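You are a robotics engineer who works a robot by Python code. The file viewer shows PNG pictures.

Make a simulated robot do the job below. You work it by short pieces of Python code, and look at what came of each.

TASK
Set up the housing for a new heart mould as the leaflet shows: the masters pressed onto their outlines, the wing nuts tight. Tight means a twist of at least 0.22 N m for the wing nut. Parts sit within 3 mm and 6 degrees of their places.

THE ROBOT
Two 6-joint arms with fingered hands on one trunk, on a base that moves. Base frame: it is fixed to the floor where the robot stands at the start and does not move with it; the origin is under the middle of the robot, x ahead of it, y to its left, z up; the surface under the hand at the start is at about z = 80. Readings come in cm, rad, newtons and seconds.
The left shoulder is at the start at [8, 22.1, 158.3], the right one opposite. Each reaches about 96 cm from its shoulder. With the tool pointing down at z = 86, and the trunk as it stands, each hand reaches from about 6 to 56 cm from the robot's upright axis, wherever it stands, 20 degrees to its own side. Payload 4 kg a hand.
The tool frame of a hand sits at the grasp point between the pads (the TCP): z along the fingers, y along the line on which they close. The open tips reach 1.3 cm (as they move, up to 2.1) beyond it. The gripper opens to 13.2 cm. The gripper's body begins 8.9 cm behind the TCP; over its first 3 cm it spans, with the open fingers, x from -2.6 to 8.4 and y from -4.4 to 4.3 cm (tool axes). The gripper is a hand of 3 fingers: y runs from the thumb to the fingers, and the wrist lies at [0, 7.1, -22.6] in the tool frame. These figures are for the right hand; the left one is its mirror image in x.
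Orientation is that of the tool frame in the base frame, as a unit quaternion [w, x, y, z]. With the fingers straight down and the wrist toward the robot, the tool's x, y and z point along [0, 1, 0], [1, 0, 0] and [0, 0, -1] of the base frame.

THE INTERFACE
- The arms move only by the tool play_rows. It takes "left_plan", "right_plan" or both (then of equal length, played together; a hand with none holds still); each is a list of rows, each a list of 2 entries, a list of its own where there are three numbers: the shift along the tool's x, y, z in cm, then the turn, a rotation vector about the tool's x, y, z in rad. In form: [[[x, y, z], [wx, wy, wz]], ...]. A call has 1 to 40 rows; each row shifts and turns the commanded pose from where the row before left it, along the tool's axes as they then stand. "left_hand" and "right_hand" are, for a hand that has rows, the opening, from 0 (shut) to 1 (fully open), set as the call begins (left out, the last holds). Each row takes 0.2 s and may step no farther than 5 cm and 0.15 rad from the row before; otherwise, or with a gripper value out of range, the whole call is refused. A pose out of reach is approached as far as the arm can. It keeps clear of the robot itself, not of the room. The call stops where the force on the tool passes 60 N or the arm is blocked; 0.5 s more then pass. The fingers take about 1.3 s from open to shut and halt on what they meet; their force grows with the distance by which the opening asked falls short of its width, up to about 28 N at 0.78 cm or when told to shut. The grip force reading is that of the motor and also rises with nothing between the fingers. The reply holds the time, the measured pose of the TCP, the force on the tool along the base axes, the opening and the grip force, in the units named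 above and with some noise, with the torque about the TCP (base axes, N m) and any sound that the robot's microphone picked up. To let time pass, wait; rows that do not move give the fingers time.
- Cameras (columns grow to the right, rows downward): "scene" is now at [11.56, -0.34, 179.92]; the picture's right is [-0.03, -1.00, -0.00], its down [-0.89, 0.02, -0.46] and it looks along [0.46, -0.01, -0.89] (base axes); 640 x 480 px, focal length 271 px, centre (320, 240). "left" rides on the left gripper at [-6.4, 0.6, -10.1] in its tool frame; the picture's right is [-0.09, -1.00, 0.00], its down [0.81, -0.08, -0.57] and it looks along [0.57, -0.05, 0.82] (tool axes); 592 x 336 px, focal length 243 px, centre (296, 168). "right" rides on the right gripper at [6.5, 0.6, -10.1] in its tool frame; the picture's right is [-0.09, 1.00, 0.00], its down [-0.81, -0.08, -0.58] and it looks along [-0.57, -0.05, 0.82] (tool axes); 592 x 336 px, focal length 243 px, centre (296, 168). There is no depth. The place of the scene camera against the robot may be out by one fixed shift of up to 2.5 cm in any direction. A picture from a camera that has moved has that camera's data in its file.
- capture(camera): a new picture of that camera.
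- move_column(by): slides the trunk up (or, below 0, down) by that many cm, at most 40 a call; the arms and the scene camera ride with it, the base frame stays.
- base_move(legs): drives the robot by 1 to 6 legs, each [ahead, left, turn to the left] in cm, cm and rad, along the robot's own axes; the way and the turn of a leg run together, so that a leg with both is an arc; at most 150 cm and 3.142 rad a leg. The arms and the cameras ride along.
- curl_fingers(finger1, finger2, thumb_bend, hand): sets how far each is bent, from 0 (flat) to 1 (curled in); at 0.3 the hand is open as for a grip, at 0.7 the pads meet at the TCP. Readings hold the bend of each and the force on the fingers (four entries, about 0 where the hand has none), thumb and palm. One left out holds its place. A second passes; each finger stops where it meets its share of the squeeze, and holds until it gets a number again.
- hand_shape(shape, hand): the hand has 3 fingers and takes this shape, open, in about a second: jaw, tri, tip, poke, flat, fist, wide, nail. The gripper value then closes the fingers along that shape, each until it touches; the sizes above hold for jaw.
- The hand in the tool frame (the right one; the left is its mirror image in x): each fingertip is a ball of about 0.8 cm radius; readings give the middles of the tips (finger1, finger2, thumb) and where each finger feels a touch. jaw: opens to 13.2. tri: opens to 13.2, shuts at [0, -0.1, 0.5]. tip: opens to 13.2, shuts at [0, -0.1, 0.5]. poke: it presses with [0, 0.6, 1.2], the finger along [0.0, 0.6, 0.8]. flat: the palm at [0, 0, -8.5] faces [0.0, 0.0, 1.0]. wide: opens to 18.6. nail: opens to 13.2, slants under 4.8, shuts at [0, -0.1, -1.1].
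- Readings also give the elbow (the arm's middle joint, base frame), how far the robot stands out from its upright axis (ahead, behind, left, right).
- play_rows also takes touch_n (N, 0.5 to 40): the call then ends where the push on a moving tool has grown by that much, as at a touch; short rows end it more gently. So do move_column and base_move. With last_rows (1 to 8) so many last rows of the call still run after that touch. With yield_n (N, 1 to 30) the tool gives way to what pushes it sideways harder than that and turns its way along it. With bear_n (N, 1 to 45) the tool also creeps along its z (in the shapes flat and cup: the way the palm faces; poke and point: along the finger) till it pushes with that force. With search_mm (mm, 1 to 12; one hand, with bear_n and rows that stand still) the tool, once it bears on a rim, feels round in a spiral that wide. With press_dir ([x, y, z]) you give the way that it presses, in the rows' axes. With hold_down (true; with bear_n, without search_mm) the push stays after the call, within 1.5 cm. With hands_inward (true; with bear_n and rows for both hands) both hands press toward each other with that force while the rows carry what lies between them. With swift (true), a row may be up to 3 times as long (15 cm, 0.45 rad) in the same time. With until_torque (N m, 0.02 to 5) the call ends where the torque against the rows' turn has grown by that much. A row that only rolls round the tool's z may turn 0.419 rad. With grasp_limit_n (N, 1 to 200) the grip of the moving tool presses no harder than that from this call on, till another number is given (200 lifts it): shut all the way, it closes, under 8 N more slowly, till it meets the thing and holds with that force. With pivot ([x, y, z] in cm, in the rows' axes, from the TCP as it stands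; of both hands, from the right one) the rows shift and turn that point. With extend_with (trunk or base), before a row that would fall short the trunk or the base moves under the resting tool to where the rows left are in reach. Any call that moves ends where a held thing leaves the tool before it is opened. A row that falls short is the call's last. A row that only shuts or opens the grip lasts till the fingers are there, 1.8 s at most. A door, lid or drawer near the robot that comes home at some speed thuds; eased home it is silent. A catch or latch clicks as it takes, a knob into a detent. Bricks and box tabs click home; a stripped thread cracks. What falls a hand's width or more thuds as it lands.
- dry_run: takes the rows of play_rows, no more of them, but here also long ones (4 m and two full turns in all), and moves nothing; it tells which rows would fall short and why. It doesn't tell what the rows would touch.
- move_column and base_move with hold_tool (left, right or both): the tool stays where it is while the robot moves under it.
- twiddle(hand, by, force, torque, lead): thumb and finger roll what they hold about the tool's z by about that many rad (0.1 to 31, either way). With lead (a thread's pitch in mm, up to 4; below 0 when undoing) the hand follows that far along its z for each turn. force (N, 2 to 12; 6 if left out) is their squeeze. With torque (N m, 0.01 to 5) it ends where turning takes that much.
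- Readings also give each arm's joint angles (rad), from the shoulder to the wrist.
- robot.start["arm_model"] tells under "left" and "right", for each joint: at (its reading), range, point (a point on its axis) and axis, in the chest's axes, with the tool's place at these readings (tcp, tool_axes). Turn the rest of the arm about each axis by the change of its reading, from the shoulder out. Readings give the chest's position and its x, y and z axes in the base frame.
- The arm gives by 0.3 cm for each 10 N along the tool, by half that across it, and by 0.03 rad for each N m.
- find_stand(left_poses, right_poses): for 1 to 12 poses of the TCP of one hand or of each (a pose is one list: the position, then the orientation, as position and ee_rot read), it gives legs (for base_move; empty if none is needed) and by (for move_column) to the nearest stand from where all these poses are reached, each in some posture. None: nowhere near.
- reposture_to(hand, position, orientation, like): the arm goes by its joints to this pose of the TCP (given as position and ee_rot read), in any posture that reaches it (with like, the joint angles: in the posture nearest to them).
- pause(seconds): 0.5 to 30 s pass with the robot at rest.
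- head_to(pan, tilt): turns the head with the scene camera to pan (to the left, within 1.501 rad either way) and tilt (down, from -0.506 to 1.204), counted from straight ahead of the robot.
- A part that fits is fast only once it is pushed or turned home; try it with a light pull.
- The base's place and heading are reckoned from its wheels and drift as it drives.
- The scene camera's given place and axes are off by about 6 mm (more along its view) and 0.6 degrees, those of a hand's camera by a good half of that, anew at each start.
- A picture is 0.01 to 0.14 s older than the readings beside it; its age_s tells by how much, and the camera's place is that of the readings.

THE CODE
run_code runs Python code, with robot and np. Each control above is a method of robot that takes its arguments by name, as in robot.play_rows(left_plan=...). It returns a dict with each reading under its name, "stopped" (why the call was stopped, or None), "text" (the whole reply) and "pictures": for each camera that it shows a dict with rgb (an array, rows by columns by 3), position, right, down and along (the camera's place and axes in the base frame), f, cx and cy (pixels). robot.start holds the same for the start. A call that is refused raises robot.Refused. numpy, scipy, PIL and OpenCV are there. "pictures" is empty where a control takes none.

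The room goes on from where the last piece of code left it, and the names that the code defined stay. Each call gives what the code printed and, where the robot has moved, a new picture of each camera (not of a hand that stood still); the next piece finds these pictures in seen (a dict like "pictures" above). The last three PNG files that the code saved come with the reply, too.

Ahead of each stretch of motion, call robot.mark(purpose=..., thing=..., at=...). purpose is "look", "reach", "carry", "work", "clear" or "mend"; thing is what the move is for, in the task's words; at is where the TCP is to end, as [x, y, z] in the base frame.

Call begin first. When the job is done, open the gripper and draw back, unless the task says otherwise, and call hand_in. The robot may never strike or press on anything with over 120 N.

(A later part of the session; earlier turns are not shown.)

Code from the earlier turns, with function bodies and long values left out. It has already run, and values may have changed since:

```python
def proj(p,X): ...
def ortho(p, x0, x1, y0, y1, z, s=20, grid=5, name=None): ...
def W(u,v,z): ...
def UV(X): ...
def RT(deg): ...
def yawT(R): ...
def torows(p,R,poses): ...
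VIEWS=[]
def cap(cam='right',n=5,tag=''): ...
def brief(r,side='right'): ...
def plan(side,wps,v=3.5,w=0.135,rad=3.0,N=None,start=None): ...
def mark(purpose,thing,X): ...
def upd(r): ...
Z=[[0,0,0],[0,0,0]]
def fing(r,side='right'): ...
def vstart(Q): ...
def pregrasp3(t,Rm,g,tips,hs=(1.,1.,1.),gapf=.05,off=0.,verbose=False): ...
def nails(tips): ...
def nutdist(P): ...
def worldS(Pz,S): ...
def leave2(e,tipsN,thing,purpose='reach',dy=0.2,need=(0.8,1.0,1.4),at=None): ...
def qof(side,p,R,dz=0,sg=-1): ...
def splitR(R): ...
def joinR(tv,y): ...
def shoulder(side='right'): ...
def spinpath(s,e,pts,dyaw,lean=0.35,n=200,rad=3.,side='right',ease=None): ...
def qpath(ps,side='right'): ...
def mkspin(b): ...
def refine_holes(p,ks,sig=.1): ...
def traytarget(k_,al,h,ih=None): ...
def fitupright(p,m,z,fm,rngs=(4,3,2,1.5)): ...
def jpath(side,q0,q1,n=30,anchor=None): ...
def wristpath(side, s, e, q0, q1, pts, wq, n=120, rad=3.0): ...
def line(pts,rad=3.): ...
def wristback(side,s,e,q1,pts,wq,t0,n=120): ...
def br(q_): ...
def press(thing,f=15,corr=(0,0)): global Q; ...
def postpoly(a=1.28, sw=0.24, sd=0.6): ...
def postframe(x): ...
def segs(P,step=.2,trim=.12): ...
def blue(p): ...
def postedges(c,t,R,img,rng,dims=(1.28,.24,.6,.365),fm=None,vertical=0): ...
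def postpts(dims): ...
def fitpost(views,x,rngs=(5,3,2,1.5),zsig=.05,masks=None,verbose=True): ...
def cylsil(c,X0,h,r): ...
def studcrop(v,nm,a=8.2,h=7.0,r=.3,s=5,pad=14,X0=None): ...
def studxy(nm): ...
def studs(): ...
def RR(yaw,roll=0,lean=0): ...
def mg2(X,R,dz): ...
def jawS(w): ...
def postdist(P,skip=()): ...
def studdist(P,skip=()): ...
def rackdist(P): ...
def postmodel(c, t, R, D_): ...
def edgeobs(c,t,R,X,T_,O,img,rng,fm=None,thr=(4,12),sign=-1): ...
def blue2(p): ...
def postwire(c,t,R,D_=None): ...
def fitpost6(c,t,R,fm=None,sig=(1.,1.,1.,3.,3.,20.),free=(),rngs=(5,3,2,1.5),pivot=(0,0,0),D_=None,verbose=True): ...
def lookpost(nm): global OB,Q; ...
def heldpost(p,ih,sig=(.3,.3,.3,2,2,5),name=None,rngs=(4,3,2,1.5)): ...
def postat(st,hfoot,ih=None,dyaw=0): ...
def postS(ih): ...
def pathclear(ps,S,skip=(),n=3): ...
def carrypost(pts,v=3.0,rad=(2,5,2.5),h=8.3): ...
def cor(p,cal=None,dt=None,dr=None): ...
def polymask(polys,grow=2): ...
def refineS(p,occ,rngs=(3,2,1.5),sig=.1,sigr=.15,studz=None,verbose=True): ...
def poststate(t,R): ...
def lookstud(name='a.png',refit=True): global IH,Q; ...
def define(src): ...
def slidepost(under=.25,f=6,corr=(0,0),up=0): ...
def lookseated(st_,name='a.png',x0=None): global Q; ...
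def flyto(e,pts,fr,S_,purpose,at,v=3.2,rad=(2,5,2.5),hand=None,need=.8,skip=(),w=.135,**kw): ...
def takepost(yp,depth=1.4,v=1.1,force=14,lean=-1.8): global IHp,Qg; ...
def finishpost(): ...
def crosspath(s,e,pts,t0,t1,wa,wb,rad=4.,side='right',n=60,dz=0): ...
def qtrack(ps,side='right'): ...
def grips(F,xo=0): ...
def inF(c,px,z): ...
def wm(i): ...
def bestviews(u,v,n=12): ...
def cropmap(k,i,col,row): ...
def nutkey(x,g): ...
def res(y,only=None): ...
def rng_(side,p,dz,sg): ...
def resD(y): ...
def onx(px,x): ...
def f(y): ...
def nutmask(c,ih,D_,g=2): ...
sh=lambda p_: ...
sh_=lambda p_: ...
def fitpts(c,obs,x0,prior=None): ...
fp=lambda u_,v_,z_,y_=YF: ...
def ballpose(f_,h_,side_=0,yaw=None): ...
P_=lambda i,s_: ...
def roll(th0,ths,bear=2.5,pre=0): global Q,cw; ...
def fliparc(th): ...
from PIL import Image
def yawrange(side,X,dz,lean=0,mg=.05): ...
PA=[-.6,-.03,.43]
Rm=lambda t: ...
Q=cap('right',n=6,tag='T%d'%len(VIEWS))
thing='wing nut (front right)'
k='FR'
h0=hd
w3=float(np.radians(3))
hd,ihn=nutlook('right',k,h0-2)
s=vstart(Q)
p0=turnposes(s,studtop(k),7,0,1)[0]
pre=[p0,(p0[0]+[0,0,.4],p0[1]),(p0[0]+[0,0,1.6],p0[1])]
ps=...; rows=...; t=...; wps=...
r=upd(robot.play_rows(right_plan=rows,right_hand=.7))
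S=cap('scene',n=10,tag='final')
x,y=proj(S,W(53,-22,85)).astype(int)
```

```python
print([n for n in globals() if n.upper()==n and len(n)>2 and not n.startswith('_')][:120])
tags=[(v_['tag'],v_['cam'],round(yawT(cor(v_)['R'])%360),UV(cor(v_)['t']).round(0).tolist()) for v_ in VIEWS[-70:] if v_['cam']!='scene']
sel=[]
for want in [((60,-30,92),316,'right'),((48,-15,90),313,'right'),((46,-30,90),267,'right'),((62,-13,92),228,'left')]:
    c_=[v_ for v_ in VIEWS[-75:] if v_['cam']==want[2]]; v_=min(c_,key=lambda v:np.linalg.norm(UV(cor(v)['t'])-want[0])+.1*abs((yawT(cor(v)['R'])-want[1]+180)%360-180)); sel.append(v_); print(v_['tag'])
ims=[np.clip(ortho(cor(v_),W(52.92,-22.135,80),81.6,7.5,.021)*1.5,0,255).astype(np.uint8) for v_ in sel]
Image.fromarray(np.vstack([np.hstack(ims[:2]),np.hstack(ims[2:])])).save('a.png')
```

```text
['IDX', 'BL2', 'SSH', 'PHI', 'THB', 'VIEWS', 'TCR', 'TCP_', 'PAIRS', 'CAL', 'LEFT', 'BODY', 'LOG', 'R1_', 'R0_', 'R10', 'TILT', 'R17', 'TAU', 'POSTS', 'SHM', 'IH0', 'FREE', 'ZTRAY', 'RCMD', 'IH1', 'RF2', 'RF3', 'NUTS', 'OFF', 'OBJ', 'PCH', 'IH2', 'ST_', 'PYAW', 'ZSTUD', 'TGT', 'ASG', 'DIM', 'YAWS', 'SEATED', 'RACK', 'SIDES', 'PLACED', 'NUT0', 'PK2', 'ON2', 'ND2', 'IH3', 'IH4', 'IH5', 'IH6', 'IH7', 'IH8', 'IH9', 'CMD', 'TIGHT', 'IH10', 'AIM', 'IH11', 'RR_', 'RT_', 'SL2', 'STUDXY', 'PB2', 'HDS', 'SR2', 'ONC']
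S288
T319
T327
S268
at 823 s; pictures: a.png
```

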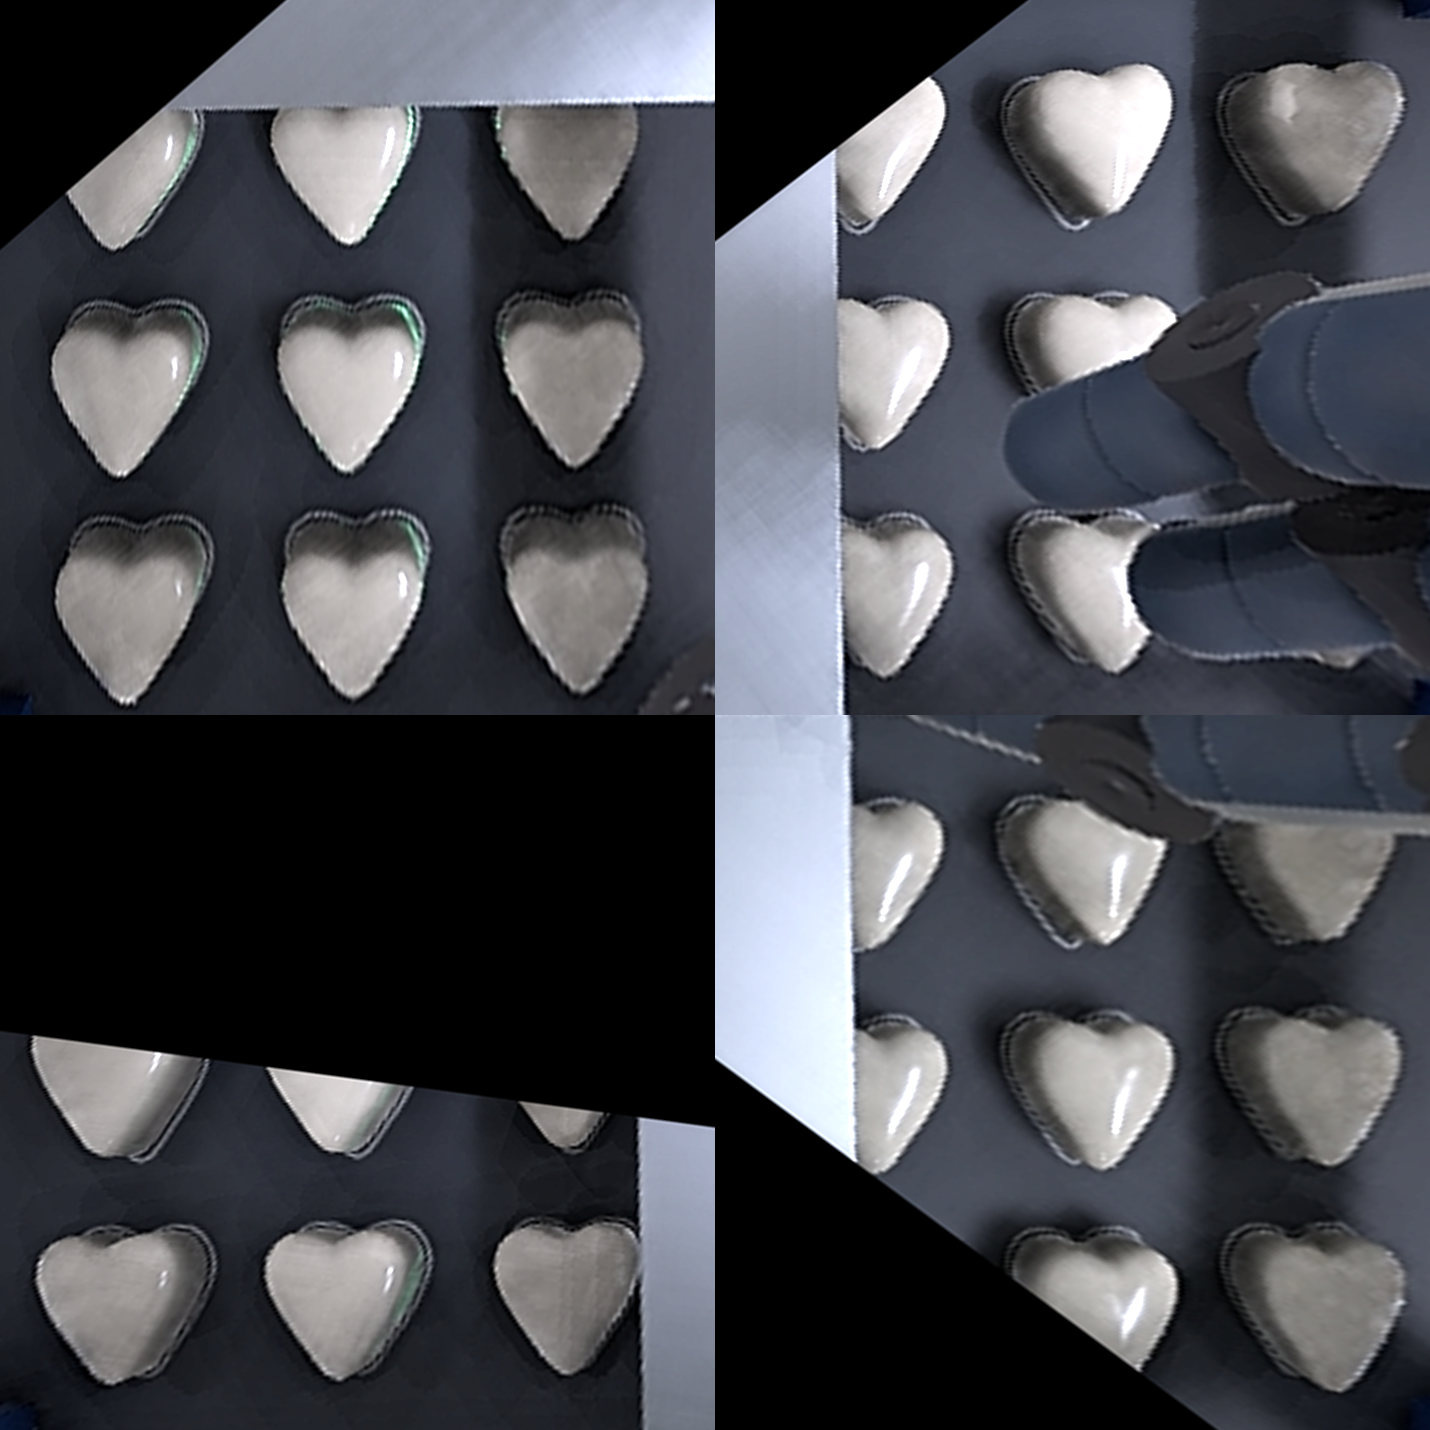

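Request:
hand_in()

```text
Handed in.
```

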